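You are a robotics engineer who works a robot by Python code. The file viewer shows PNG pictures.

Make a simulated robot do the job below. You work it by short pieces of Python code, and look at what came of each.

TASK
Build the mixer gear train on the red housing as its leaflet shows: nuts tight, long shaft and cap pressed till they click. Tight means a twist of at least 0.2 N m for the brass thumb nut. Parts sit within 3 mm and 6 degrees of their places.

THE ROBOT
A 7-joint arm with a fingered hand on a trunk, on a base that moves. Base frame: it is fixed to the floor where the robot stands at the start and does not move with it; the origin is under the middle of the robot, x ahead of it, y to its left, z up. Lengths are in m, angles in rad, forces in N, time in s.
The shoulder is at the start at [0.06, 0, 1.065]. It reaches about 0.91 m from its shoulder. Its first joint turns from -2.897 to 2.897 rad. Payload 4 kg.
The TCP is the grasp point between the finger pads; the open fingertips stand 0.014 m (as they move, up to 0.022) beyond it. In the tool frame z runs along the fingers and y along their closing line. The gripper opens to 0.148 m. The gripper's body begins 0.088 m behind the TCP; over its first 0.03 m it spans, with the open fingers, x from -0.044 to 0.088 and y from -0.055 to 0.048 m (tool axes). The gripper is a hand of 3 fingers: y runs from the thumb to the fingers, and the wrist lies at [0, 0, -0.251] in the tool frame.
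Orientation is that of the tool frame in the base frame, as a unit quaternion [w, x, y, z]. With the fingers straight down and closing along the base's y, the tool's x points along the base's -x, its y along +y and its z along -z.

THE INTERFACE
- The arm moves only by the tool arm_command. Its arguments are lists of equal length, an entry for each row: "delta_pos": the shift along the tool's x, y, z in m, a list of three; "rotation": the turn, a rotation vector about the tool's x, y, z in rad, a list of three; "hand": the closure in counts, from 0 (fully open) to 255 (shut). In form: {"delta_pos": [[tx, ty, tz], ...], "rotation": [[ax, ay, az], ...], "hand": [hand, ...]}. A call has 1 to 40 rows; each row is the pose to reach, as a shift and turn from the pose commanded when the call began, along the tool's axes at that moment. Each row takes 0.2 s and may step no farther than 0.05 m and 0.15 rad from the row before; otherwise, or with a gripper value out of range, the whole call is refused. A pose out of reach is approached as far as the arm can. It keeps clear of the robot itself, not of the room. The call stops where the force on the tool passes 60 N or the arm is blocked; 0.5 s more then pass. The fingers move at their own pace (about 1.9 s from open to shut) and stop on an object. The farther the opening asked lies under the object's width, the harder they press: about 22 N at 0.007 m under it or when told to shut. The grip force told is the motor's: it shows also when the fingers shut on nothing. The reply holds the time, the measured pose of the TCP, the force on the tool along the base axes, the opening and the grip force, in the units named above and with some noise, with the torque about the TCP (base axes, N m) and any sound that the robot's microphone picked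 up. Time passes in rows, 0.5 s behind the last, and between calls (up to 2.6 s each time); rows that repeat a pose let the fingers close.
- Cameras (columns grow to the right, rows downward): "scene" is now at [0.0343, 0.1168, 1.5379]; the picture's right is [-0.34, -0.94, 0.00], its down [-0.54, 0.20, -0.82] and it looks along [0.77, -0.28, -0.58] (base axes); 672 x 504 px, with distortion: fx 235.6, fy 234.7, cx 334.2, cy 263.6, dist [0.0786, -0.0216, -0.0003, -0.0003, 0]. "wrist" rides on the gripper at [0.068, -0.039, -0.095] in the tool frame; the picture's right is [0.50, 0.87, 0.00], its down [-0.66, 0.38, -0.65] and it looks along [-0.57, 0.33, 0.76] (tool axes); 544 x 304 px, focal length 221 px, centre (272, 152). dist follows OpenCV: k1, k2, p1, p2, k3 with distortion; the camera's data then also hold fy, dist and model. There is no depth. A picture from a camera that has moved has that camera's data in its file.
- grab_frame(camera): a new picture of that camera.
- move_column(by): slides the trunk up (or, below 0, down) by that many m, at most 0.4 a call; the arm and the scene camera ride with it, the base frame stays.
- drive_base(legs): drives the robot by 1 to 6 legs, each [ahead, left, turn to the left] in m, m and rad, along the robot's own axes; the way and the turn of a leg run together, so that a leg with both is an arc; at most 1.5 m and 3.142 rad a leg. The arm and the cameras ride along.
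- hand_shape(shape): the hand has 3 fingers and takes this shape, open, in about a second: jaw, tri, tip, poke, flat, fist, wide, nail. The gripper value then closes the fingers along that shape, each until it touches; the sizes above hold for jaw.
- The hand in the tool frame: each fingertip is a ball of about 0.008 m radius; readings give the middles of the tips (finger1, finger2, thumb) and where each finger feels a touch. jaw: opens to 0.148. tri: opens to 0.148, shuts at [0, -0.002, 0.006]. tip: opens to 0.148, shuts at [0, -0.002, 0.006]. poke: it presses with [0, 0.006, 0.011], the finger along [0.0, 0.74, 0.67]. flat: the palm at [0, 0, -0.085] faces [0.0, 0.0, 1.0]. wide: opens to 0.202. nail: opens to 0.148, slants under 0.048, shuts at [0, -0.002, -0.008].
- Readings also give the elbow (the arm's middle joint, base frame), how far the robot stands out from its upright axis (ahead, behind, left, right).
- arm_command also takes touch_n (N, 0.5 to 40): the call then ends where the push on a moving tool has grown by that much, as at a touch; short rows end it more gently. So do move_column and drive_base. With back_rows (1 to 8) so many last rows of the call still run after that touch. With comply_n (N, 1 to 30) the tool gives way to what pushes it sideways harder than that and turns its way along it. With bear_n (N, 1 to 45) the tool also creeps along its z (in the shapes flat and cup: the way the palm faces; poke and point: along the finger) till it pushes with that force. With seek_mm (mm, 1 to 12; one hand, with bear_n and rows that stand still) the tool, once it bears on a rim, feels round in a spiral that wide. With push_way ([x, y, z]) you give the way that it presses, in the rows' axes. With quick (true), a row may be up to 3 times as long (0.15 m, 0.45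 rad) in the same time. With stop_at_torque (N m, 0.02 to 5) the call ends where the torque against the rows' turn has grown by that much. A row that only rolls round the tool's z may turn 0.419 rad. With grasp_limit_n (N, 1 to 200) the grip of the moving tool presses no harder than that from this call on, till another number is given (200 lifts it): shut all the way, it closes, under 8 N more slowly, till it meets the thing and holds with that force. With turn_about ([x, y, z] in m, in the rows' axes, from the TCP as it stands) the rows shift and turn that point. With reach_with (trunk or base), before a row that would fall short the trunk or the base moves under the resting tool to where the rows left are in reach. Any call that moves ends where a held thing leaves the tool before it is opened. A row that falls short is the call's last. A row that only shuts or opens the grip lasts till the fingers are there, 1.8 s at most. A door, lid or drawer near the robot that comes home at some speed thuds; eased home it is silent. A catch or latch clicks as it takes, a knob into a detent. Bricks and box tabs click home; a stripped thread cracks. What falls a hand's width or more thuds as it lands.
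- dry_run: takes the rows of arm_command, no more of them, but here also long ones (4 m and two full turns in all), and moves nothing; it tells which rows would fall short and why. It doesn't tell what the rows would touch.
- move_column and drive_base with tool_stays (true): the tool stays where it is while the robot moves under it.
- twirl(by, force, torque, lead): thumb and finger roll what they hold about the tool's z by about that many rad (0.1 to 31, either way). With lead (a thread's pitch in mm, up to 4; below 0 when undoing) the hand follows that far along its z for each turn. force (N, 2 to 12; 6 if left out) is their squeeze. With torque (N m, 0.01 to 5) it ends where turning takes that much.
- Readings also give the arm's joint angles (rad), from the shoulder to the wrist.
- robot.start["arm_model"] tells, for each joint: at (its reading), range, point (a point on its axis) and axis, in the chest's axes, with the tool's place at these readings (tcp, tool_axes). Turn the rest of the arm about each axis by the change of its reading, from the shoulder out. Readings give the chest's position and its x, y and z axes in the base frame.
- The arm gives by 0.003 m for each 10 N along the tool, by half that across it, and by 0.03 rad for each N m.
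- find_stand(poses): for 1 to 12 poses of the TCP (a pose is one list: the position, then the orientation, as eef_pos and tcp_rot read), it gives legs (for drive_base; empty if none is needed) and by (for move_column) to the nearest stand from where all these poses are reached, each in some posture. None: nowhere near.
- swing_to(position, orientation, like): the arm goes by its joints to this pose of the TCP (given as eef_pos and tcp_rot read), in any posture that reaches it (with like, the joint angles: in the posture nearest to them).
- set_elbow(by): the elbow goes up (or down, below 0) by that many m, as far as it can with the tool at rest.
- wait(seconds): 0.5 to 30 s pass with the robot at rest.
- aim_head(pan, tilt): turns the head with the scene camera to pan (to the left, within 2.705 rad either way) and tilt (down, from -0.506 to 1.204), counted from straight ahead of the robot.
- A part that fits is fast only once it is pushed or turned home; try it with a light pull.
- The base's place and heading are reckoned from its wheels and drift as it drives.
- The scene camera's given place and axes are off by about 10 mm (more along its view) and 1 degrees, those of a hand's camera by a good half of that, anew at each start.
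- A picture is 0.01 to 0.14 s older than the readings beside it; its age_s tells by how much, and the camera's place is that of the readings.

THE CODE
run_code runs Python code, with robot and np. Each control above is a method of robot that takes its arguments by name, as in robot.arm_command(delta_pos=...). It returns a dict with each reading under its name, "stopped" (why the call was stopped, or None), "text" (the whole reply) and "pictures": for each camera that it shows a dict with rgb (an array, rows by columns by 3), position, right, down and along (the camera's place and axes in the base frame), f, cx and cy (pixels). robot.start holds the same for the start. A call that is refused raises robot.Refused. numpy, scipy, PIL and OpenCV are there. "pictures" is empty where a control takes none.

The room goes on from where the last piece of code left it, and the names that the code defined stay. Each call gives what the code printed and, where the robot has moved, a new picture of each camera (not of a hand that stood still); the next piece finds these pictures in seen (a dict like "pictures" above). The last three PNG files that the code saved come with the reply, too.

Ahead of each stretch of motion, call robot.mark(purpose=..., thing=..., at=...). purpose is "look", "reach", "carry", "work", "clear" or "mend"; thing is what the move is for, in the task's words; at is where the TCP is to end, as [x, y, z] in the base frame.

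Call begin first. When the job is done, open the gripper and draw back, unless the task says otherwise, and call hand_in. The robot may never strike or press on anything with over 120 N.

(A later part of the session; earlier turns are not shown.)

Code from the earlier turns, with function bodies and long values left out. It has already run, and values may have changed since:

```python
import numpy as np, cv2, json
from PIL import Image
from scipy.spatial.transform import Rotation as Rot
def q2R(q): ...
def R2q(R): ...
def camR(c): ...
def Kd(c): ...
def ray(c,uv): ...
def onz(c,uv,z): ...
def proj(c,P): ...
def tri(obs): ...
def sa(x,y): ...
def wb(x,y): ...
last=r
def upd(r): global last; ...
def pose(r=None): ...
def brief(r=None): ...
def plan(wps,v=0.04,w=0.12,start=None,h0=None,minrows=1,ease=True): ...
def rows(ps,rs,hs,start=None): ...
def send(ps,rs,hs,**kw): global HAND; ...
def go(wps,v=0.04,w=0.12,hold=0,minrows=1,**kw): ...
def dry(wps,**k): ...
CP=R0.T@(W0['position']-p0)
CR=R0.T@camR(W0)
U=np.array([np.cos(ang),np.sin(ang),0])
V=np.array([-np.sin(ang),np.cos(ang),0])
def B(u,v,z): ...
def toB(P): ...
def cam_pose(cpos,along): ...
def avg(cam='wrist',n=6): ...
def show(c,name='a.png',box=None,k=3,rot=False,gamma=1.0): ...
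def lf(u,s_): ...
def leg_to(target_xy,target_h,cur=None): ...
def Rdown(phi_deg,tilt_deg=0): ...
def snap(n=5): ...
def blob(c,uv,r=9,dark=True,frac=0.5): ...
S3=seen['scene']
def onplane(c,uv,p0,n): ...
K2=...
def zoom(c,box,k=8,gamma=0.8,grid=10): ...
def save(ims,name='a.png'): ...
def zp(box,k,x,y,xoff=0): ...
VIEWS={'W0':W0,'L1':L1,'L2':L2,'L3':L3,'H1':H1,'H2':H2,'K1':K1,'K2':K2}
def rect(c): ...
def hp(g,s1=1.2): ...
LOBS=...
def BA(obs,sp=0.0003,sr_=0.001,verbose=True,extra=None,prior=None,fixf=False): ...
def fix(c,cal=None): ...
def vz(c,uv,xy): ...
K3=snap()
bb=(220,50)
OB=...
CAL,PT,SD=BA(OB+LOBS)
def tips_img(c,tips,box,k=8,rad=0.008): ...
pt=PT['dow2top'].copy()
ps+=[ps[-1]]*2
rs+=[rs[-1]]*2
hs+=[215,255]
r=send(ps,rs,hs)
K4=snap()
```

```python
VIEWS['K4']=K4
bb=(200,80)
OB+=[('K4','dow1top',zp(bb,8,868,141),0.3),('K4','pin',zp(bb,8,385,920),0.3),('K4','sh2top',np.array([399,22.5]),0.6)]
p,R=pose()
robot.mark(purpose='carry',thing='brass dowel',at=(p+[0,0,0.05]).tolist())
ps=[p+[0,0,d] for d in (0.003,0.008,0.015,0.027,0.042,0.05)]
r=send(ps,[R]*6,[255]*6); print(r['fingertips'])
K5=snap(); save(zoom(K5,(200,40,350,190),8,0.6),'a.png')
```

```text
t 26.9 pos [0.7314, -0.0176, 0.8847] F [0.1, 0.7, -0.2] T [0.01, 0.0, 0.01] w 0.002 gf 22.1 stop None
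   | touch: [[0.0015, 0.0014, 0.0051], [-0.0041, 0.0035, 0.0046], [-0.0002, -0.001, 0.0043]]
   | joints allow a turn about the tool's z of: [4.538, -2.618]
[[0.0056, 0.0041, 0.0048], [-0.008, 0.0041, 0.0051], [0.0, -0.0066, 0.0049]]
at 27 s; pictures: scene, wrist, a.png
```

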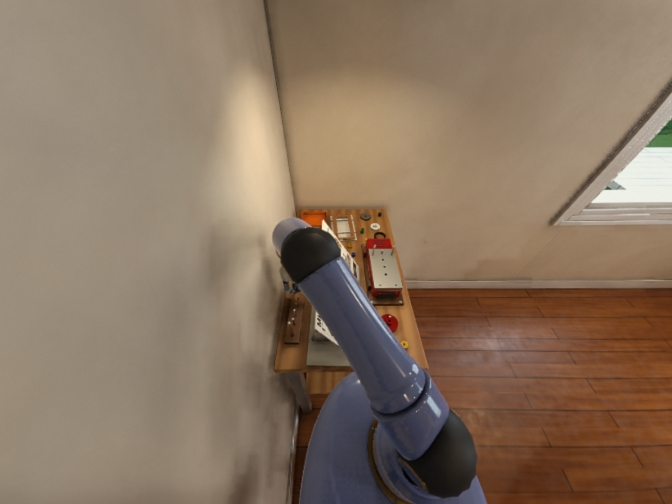

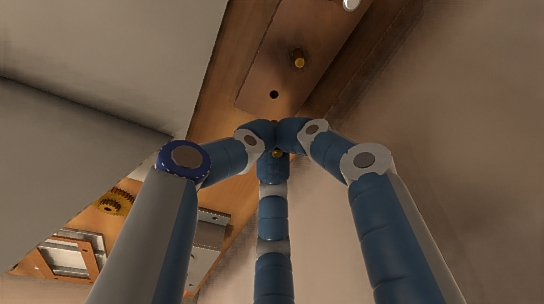

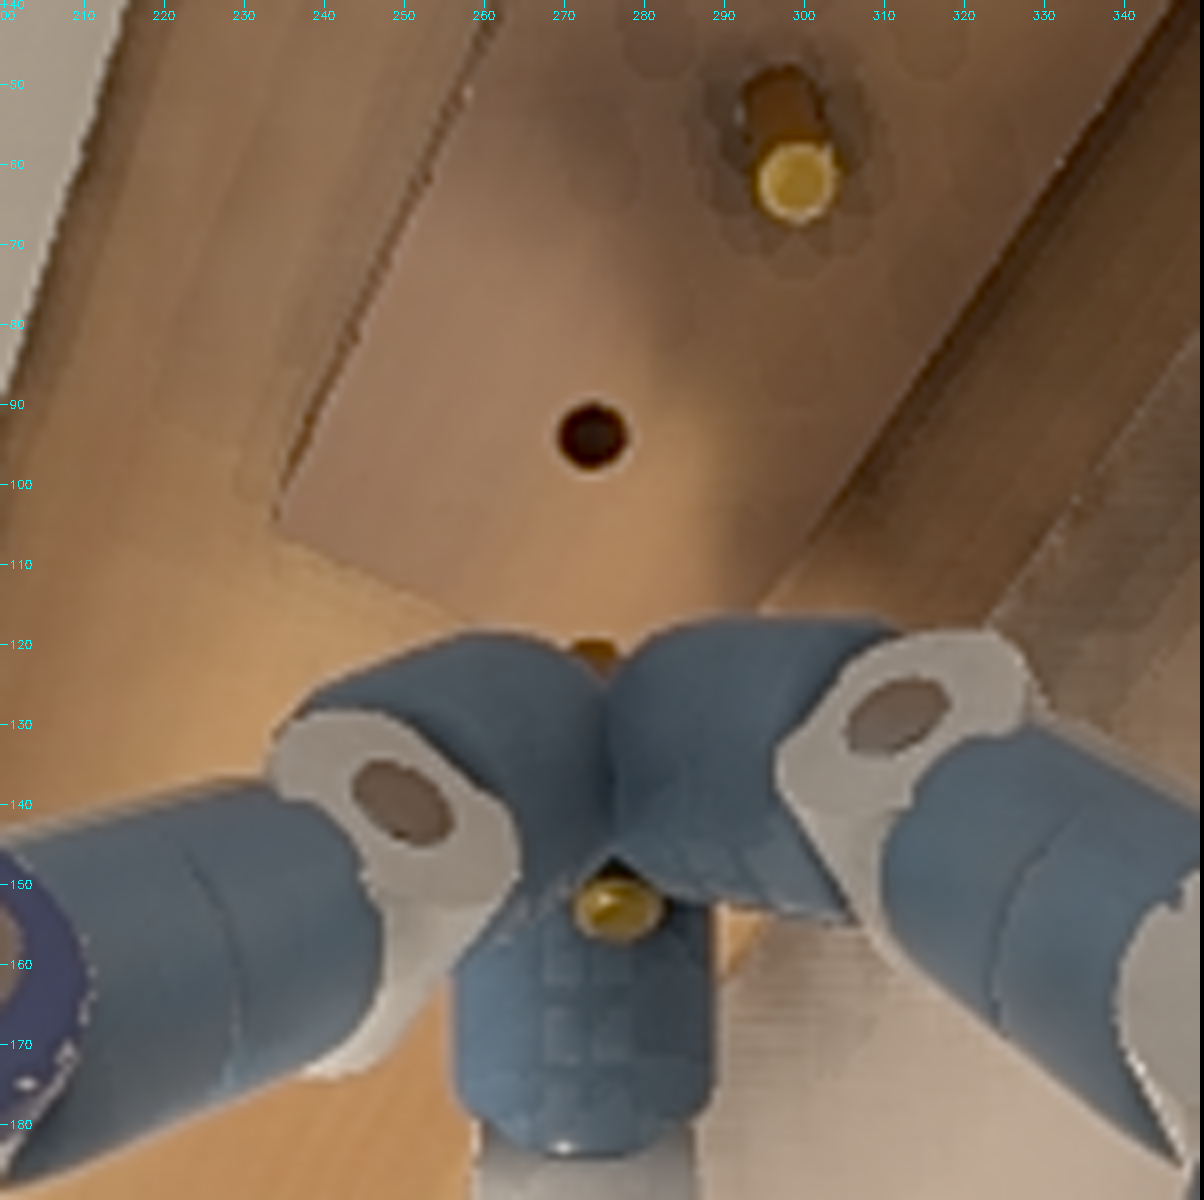

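```python
VIEWS['K5']=K5
OB+=[('K5','dow1top',zp((200,40),8,797,183),0.3),('K5','dow2base',zp((200,40),8,592,436),0.3)]
tgt=PT['dF'].copy();tgt[2]=0.925
wps=[(B(0.235,0.436,1.06),Rdown(25),255),(B(0.235,0.42,1.118),Rdown(25),255),(B(0.24,0.33,1.13),Rdown(15),255),(B(0.25,0.17,1.07),Rdown(-5),255),(tgt+[0,0,0.04],Rdown(-15),255),(tgt,Rdown(-15),255)]
d=dry(wps)
if 'every row' in d['text']:
    robot.mark(purpose='carry',thing='brass dowel',at=tgt.tolist())
    r=go(wps,v=0.04); print(r['fingertips'])
    H3=snap(); show(H3,'a.png',k=3); save(zoom(H3,(200,60,350,190),8,0.7),'b.png')
```

```text
every row is in reach
fingertips at the last pose, as now bent (base frame): [[0.59, -0.353, 0.92], [0.594, -0.366, 0.92], [0.582, -0.362, 0.92]]
t 28.8 pos [0.725, -0.0231, 1.1051] F [-0.5, 1.2, -0.4] T [0.0, 0.0, 0.01] w 0.0018 gf 22.2 stop stopped in row 8: the held thing left the tool; the commanded pose is now the measured one
   | joints allow a turn about the tool's z of: [4.538, -2.094]
   | heard: thud
   | stopped in row 8: the held thing left the tool; the commanded pose is now the measured one
[[0.0057, 0.0009, 0.0039], [-0.0033, 0.0053, 0.0043], [-0.0008, -0.002, 0.0031]]
at 31 s; pictures: scene, wrist, a.png, b.png
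```

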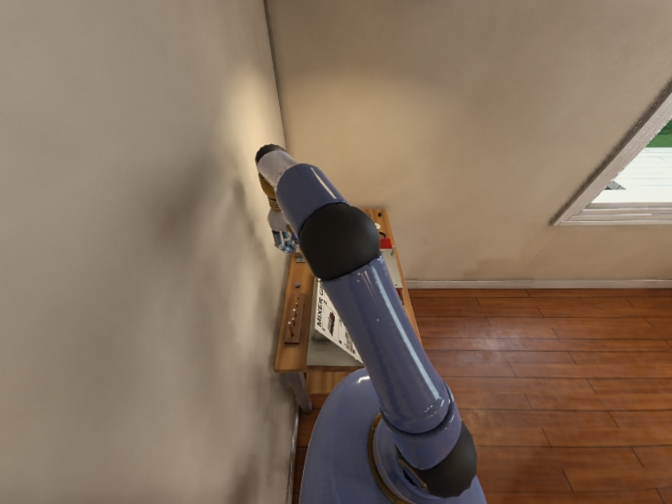

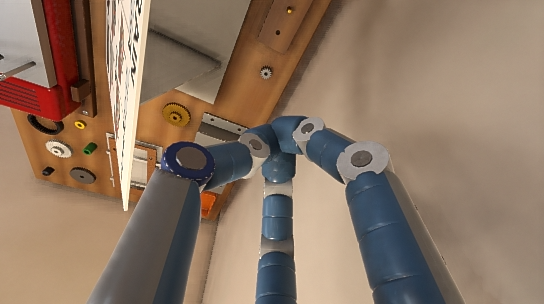

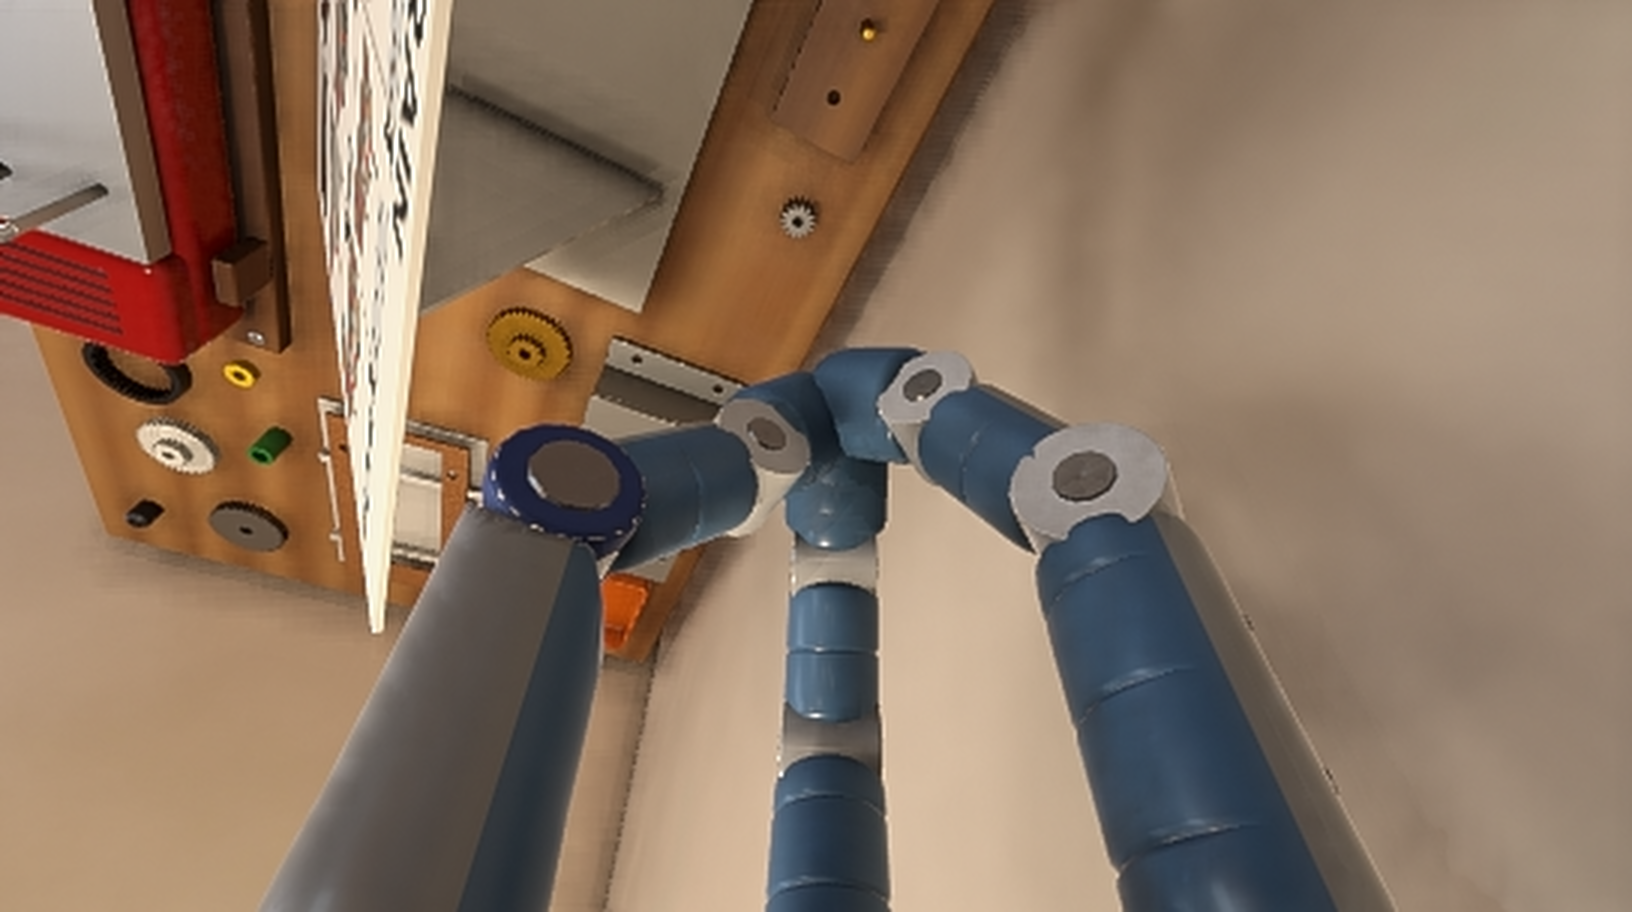

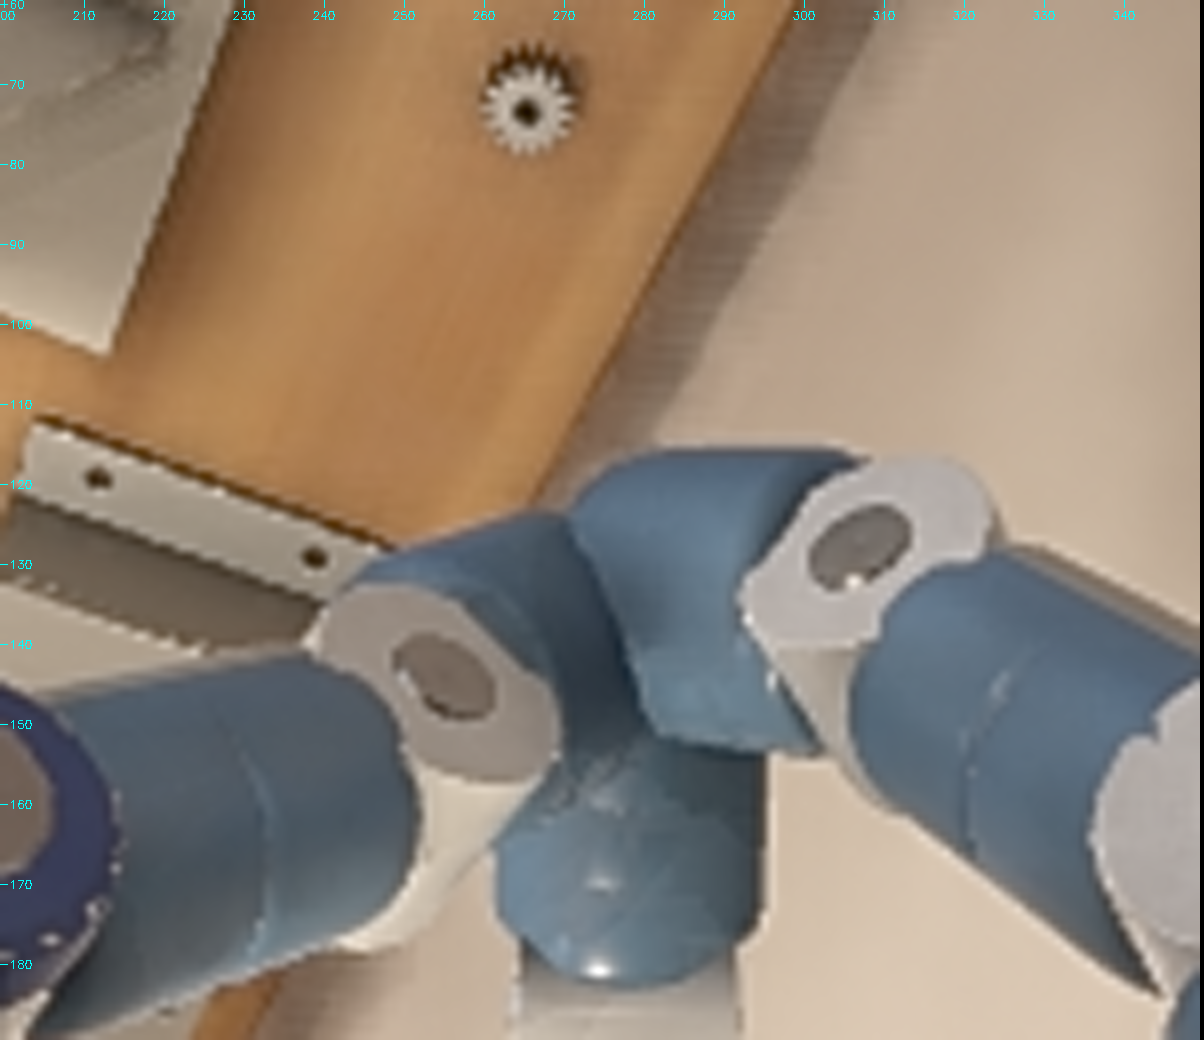

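```python
print(last['text'])
S4=avg('scene',8)
save([zoom(S3,(265,200,385,420),5,0.7,20),zoom(S4,(265,200,385,420),5,0.7,20)],'a.png')
show(S4,'b.png',k=2,gamma=0.8)
```

```text
t: 28.8
eef_pos: [0.725, -0.0231, 1.1051]
tcp_rot: [0.002, 0.265, 0.964, -0.001]
ft_force: [-0.5, 1.2, -0.4]
torque: [0.0, 0.0, 0.01]
gripper_width: 0.0018
gripper_force: 22.2
shape: jaw
fingertips: [[0.0057, 0.0009, 0.0039], [-0.0033, 0.0053, 0.0043], [-0.0008, -0.002, 0.0031]]
joint angles: [-0.766, 0.611, -0.367, 1.246, 0.211, 1.318, -1.073]
elbow: [0.4032, -0.0213, 1.4022]
joints allow a turn about the tool's z of: [4.538, -2.094]
trunk travel left (down, up): [-0.58, 0.01]
robot x, y, heading: [0.1329, -0.0524, -0.45]
stands out: [0.573, 0.327, 0.329, 0.323]
chest position: [0.1335, -0.0515, 1.1461]
chest axes: [[0.9014, -0.4331, 0.0001], [0.4331, 0.9014, 0.0002], [-0.0002, -0.0002, 1.0]]
head pan, tilt: [0.0, 0.848]
heard: thud
stopped in row 8: the held thing left the tool; the commanded pose is now the measured one
at 31 s; pictures: a.png, b.png
```

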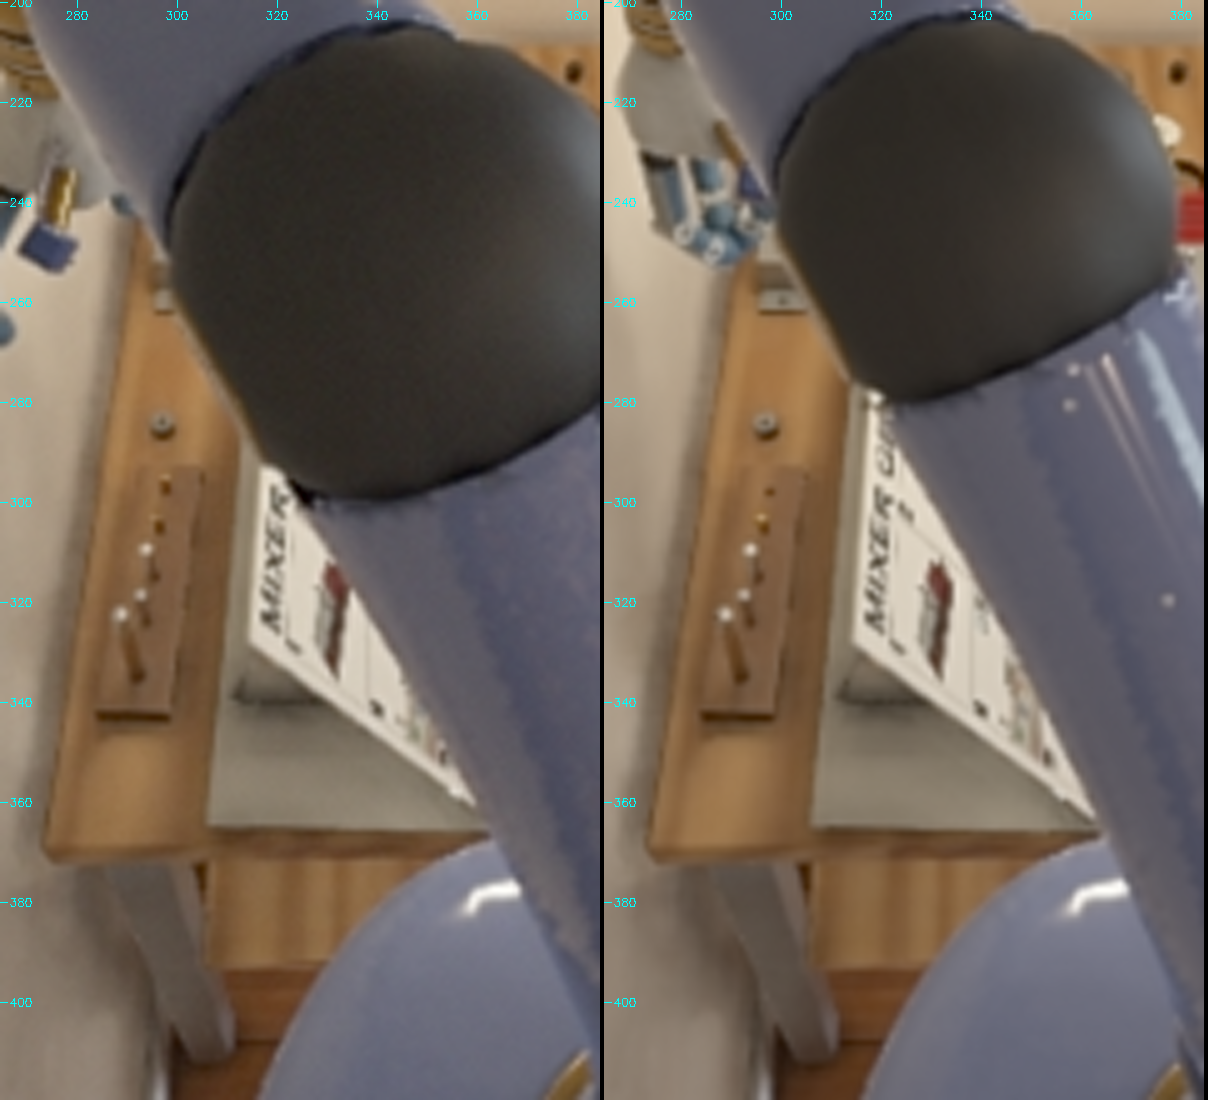

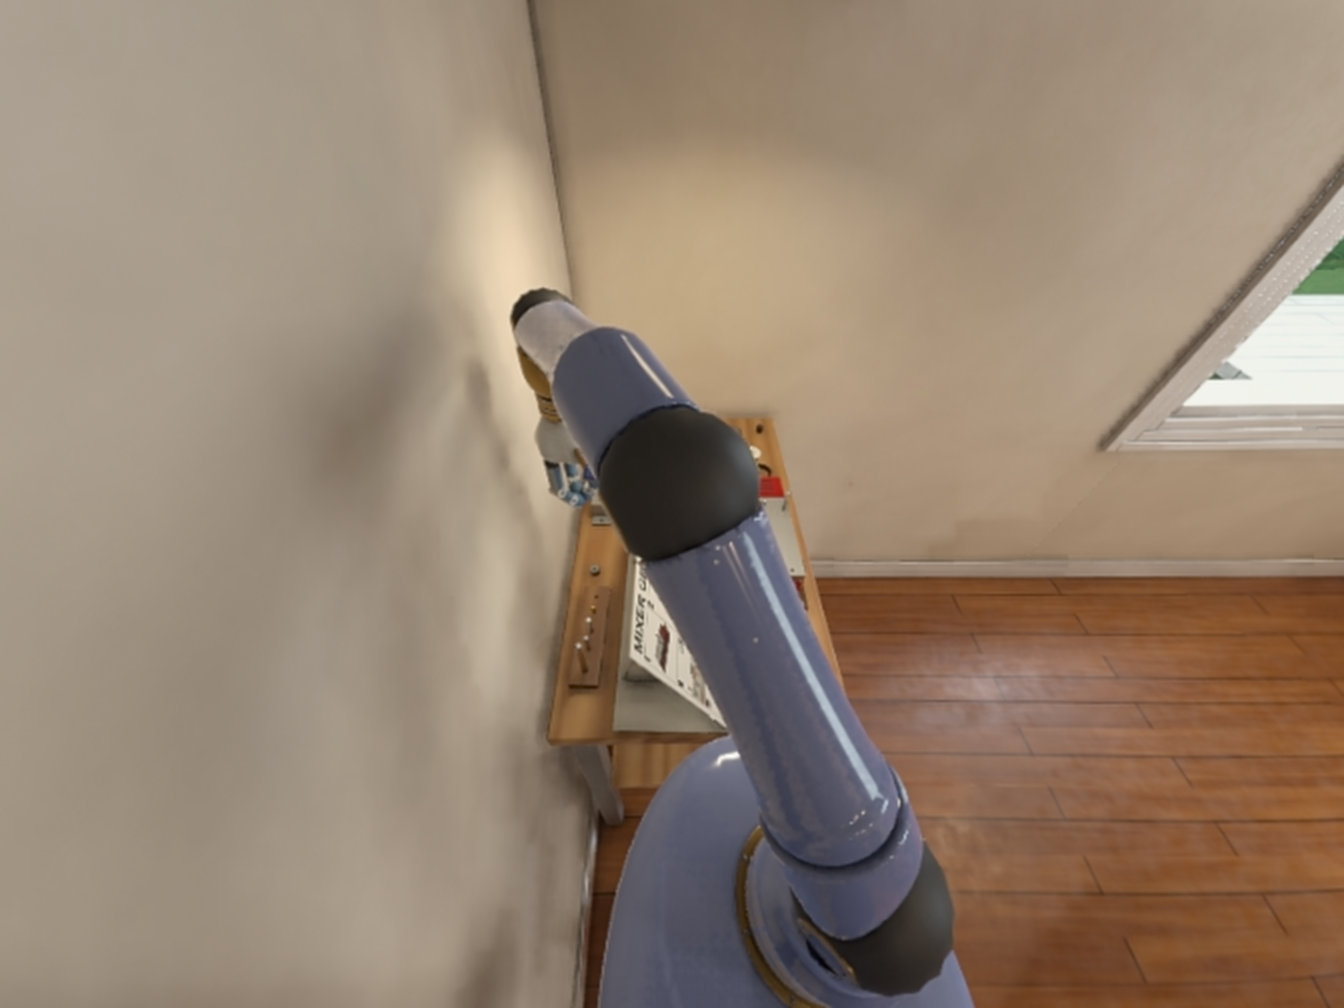

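```python
H3=snap(8)
save(zoom(H3,(120,0,340,150),6,0.6,20),'a.png')
save([zoom(S3,(270,360,380,504),6,0.5,20),zoom(S4,(270,360,380,504),6,0.5,20)],'b.png')
save(zoom(H3,(0,60,240,240),5,0.7,20),'c.png')
```

```text
at 31 s; pictures: a.png, b.png, c.png
```

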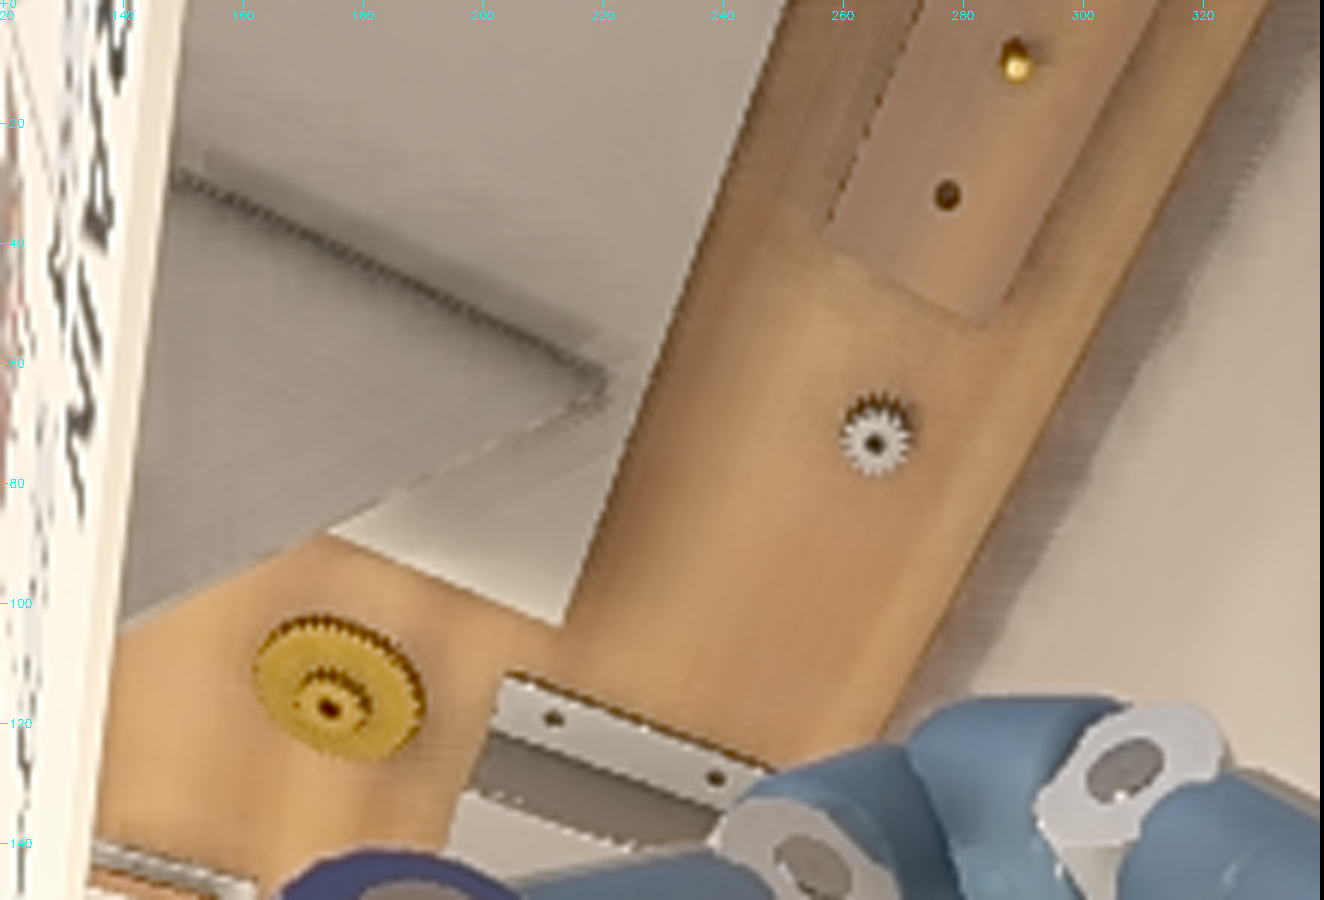

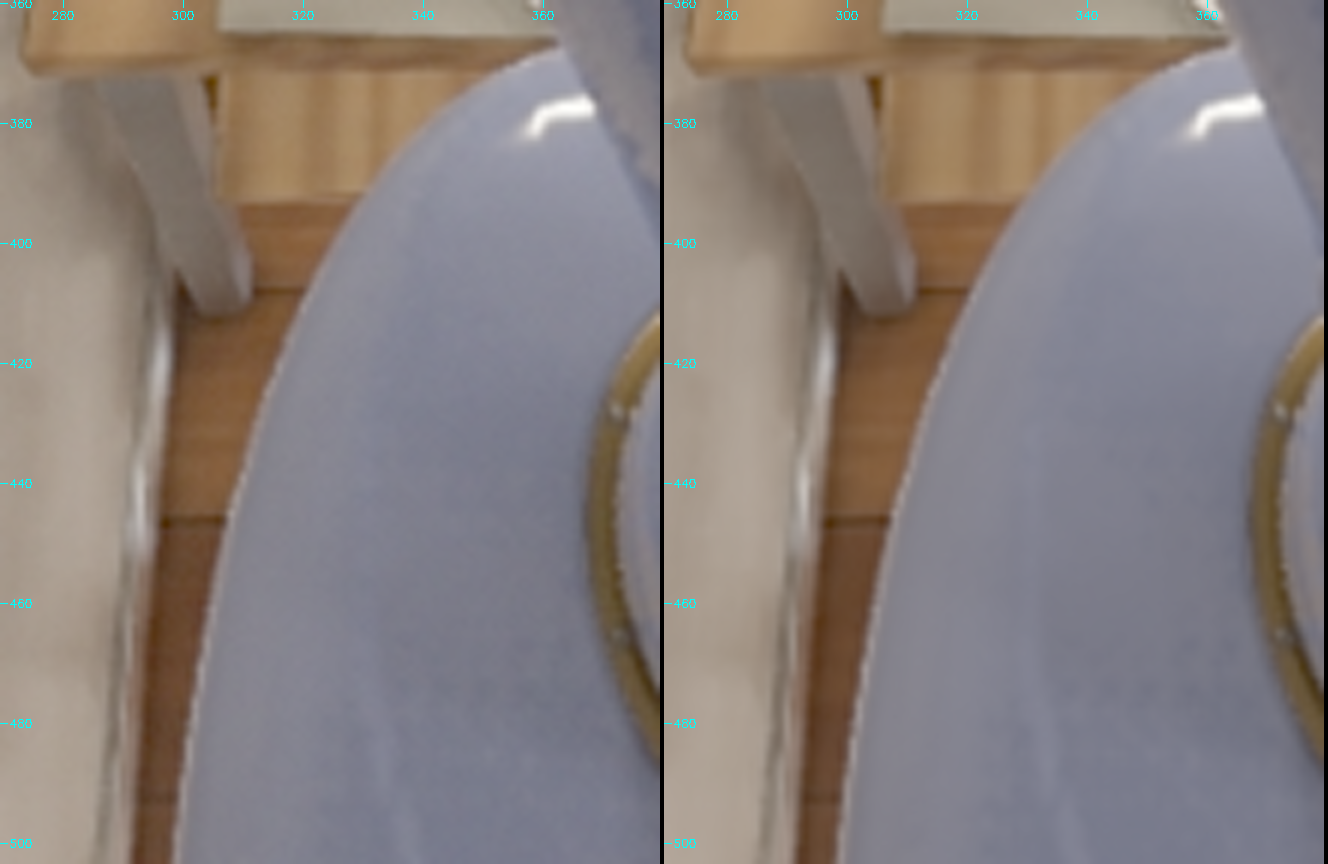

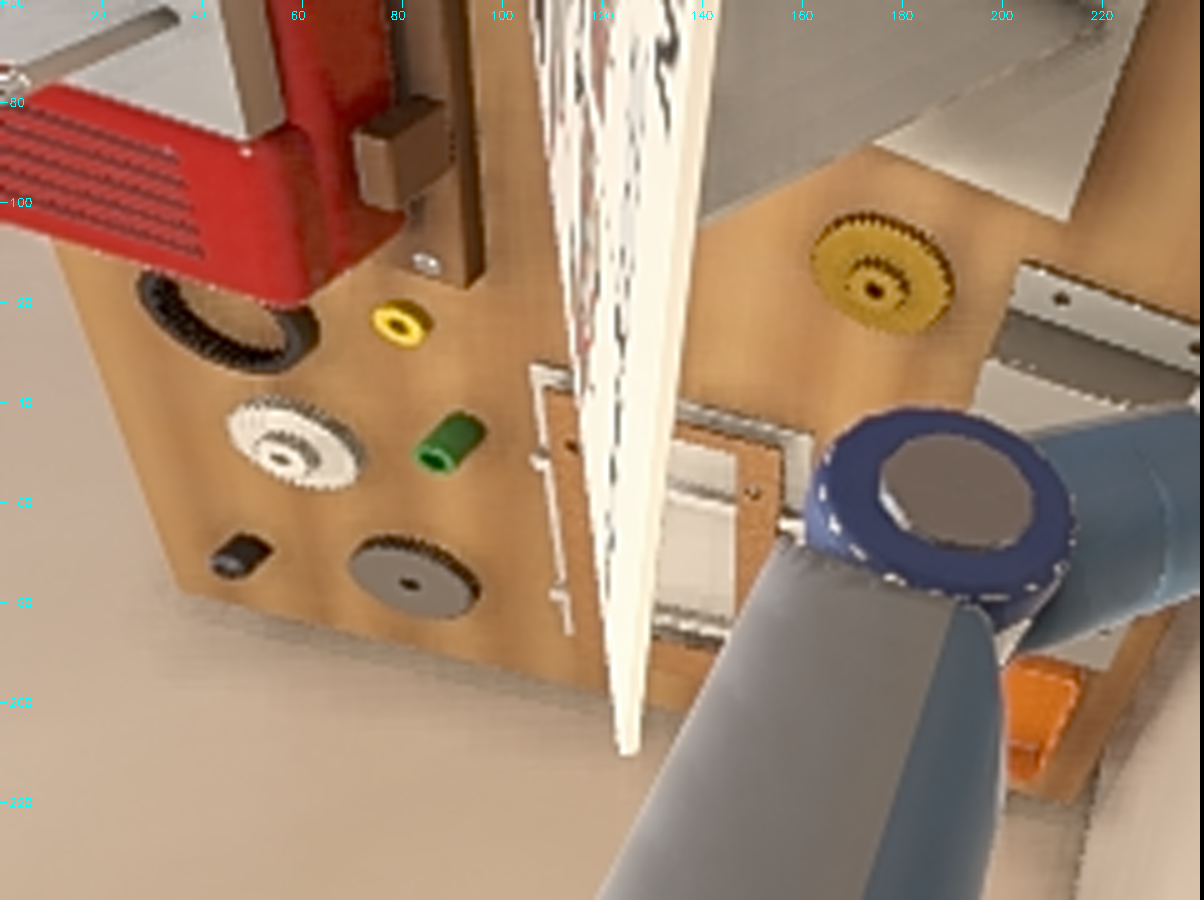

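```python
def Rt_u(phi,tilt):
    return Rot.from_rotvec(-V*np.radians(tilt)).as_matrix()@Rdown(phi)
R=Rt_u(12,-25); print(R[:,2]@U)
pt=B(0.185,0.43,1.04)
print('cam',toB(pt+R@CP),'wrist',toB(pt-0.251*R[:,2]))
wps=[(pt,R,190)]
d=dry(wps)
if 'every row' in d['text']:
    robot.mark(purpose='mend',thing='dropped brass dowel',at=pt.tolist())
    r=go(wps,v=0.03)
    M1=snap(); show(M1,'a.png',k=3,gamma=0.7)
```

```text
-0.4226182617406994
cam [0.1576 0.4138 1.158 ] wrist [0.2911 0.43   1.2675]
every row is in reach
fingertips at the last pose, as now bent (base frame): [[0.677, 0.005, 1.039], [0.686, 0.002, 1.035], [0.68, -0.001, 1.038]]
t 32.7 pos [0.6833, -0.0009, 1.04] F [0.2, 0.8, 0.6] T [-0.01, 0.0, 0.01] w 0.0382 gf 0.1 stop None
   | joints allow a turn about the tool's z of: [4.189, -2.269]
at 33 s; pictures: scene, wrist, a.png
```

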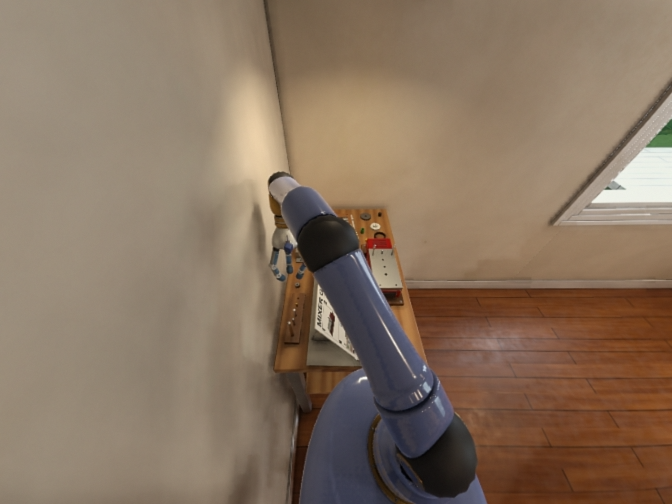

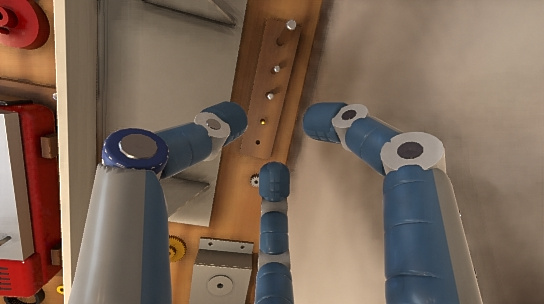

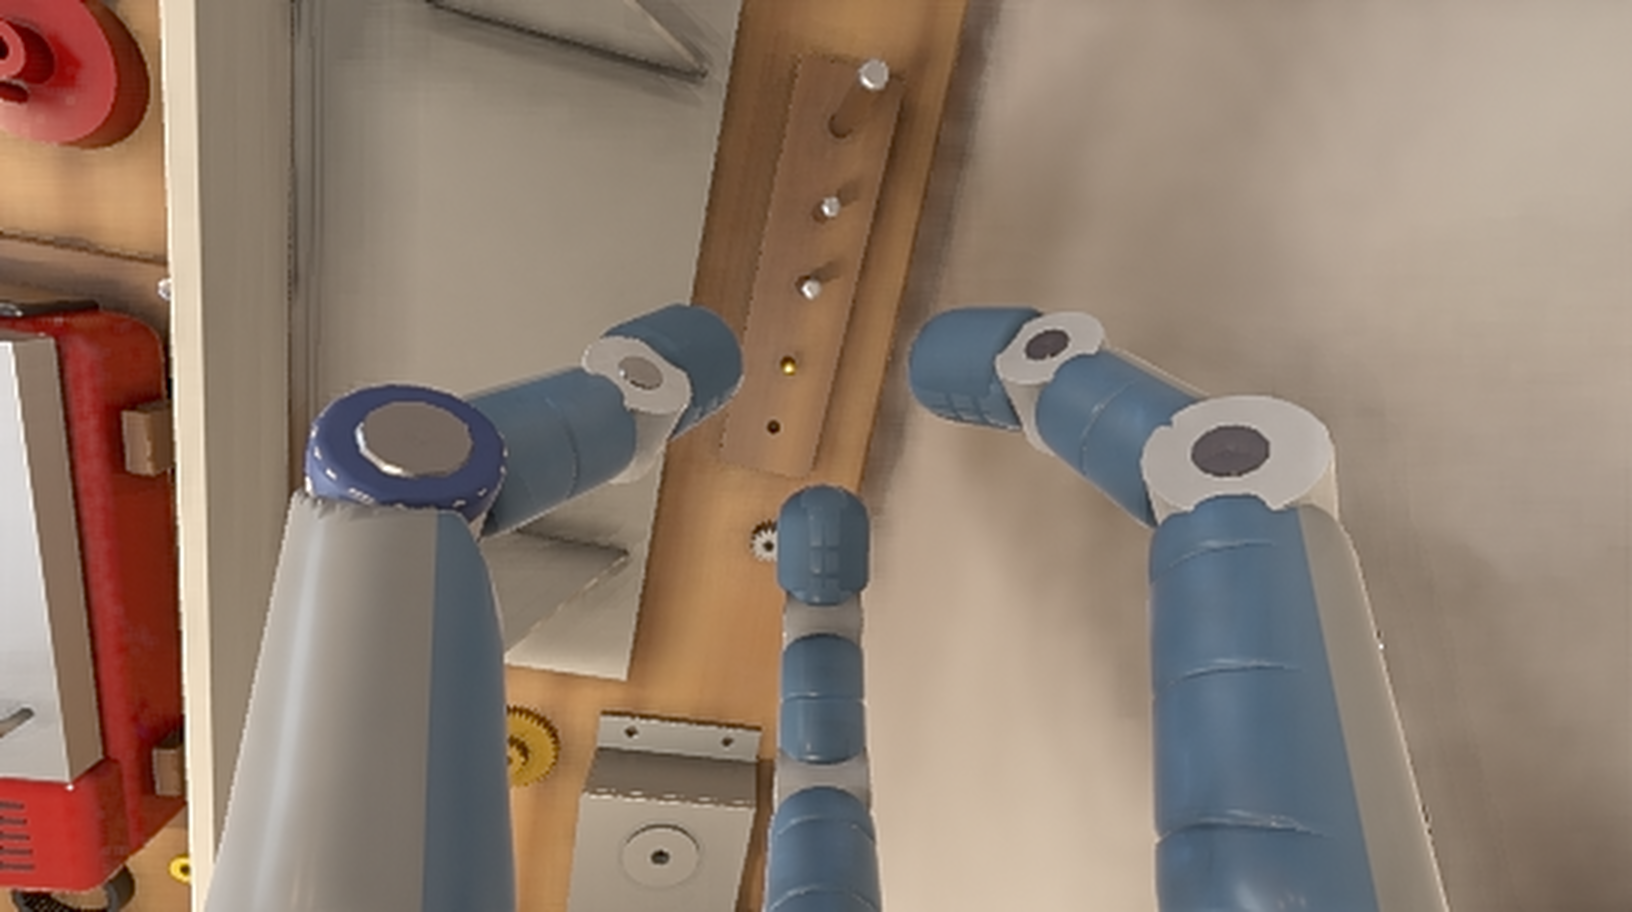

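```python
S5=avg('scene',10)
save(zoom(S5,(265,195,445,385),6,0.7,20),'a.png')
d=np.abs(S5['rgb']-S4['rgb']).sum(2)
Image.fromarray(np.clip(d*6,0,255).astype(np.uint8)).resize((1344,1008)).save('b.png')
d=np.abs(cv2.GaussianBlur(S3['rgb'].astype(np.float32),(0,0),0.7)-cv2.GaussianBlur(S5['rgb'].astype(np.float32),(0,0),0.7)).sum(2)
Image.fromarray(np.clip(d*6,0,255).astype(np.uint8)).resize((1344,1008)).save('c.png')
```

```text
at 33 s; pictures: a.png, b.png, c.png
```

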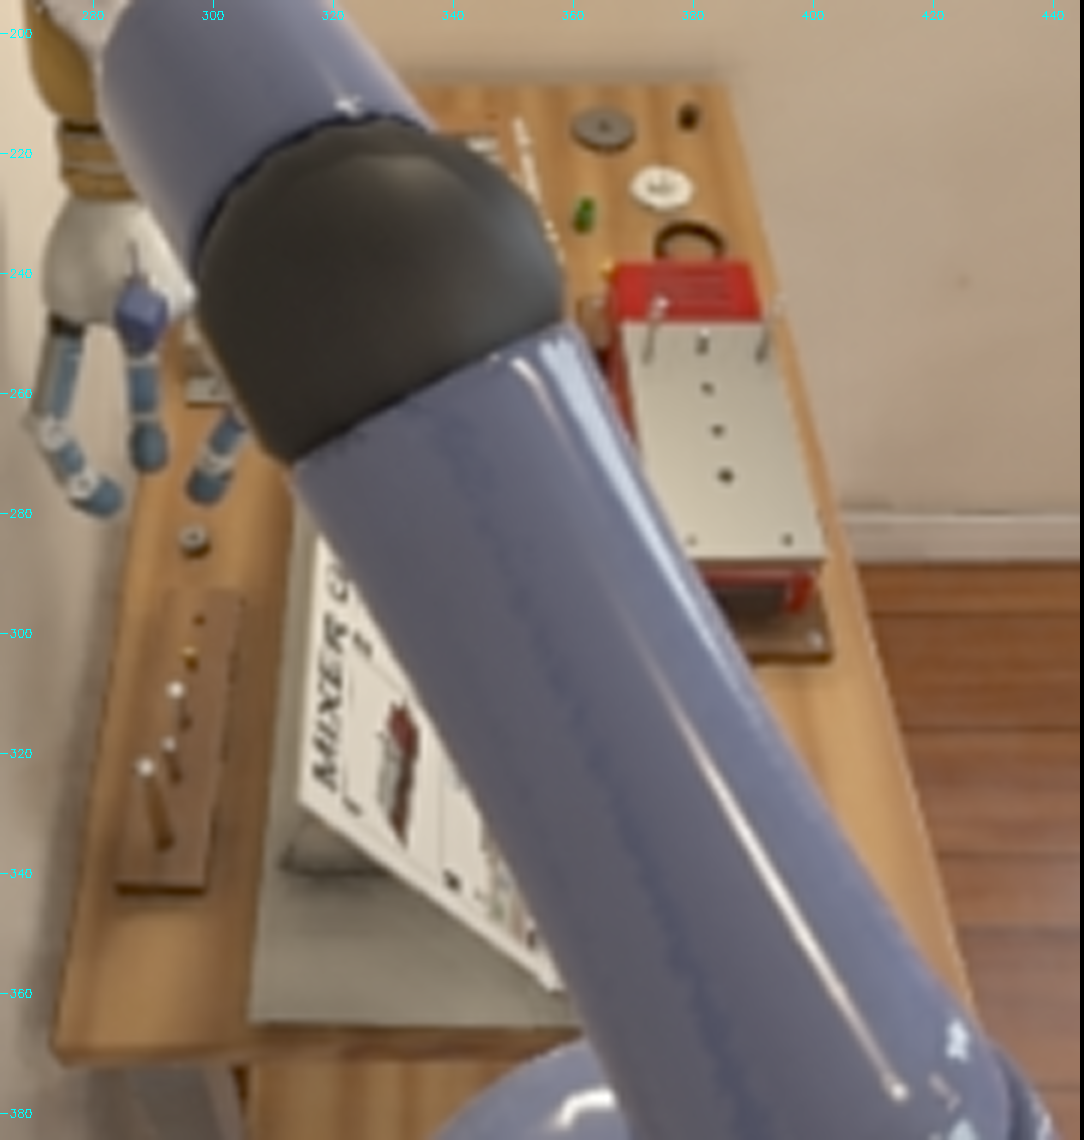

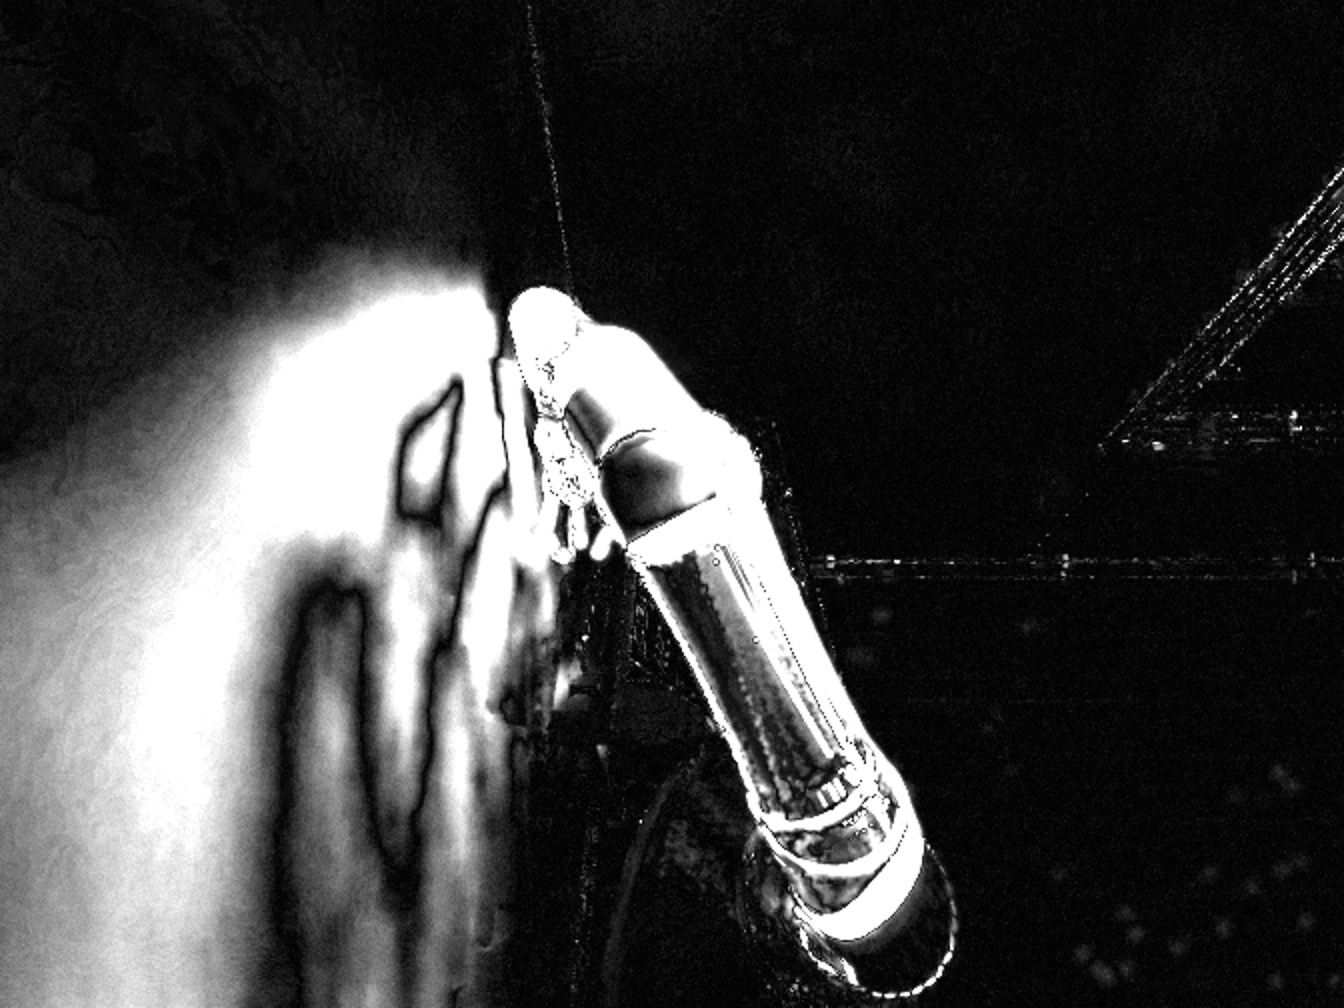

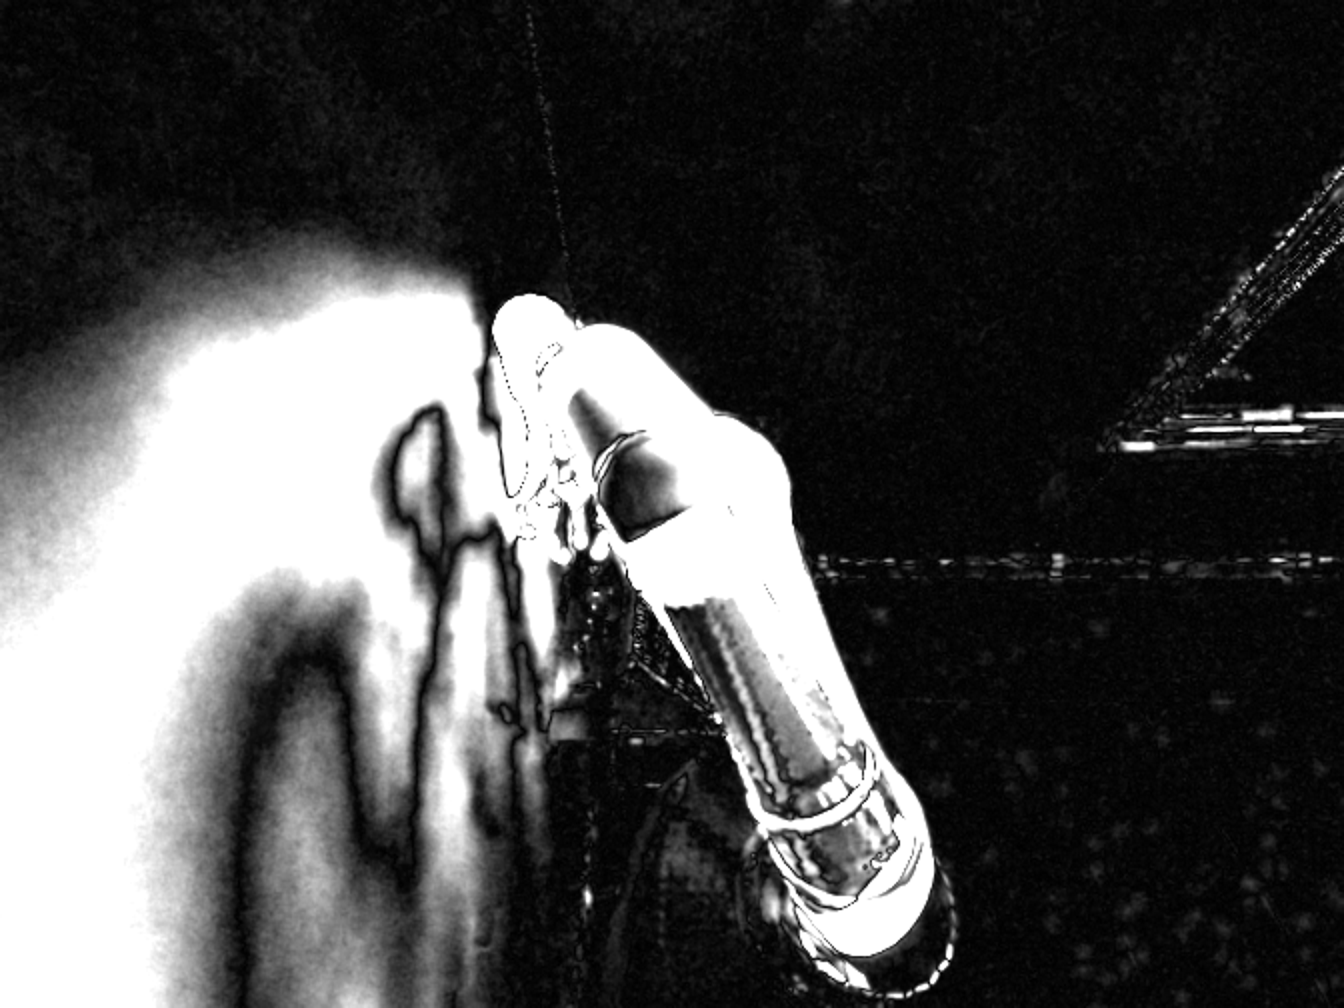

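```python
def virt(p,R):
    C=R@CR
    return fix({'position':p+R@CP,'right':C[:,0],'down':C[:,1],'along':C[:,2],'f':220.9,'cx':272,'cy':152})
J=np.array([B(u,0.205,0.803) for u in (0.1,0.2,0.25,0.3,0.33,0.4)])
print('M1',proj(fix(M1),J).round().tolist());print('H3',proj(fix(H3),J).round().tolist())
for z,phi,t in ((1.0,12,0),(0.96,12,0),(1.0,12,8),(0.96,5,5)):
    print(z,phi,t,proj(virt(B(0.215,0.434,z),Rt_u(phi,t)),J).round().tolist())
im=zoom(M1,(40,0,330,304),4,0.6,20); save(im,'a.png')
```

```text
M1 [[107.0, 9.0], [107.0, 86.0], [107.0, 120.0], [106.0, 151.0], [106.0, 168.0], [106.0, 206.0]]
H3 [[125.0, -235.0], [122.0, -92.0], [122.0, -43.0], [121.0, -2.0], [121.0, 19.0], [120.0, 60.0]]
1.0 12 0 [[11.0, -190.0], [63.0, -24.0], [79.0, 29.0], [92.0, 70.0], [98.0, 90.0], [111.0, 130.0]]
0.96 12 0 [[-47.0, -224.0], [31.0, -22.0], [54.0, 38.0], [71.0, 82.0], [80.0, 104.0], [96.0, 145.0]]
1.0 12 8 [[-38.0, -279.0], [49.0, -60.0], [72.0, 1.0], [90.0, 45.0], [98.0, 67.0], [114.0, 107.0]]
0.96 5 5 [[-75.0, -197.0], [35.0, -3.0], [65.0, 51.0], [88.0, 92.0], [99.0, 111.0], [119.0, 148.0]]
at 33 s; pictures: a.png
```

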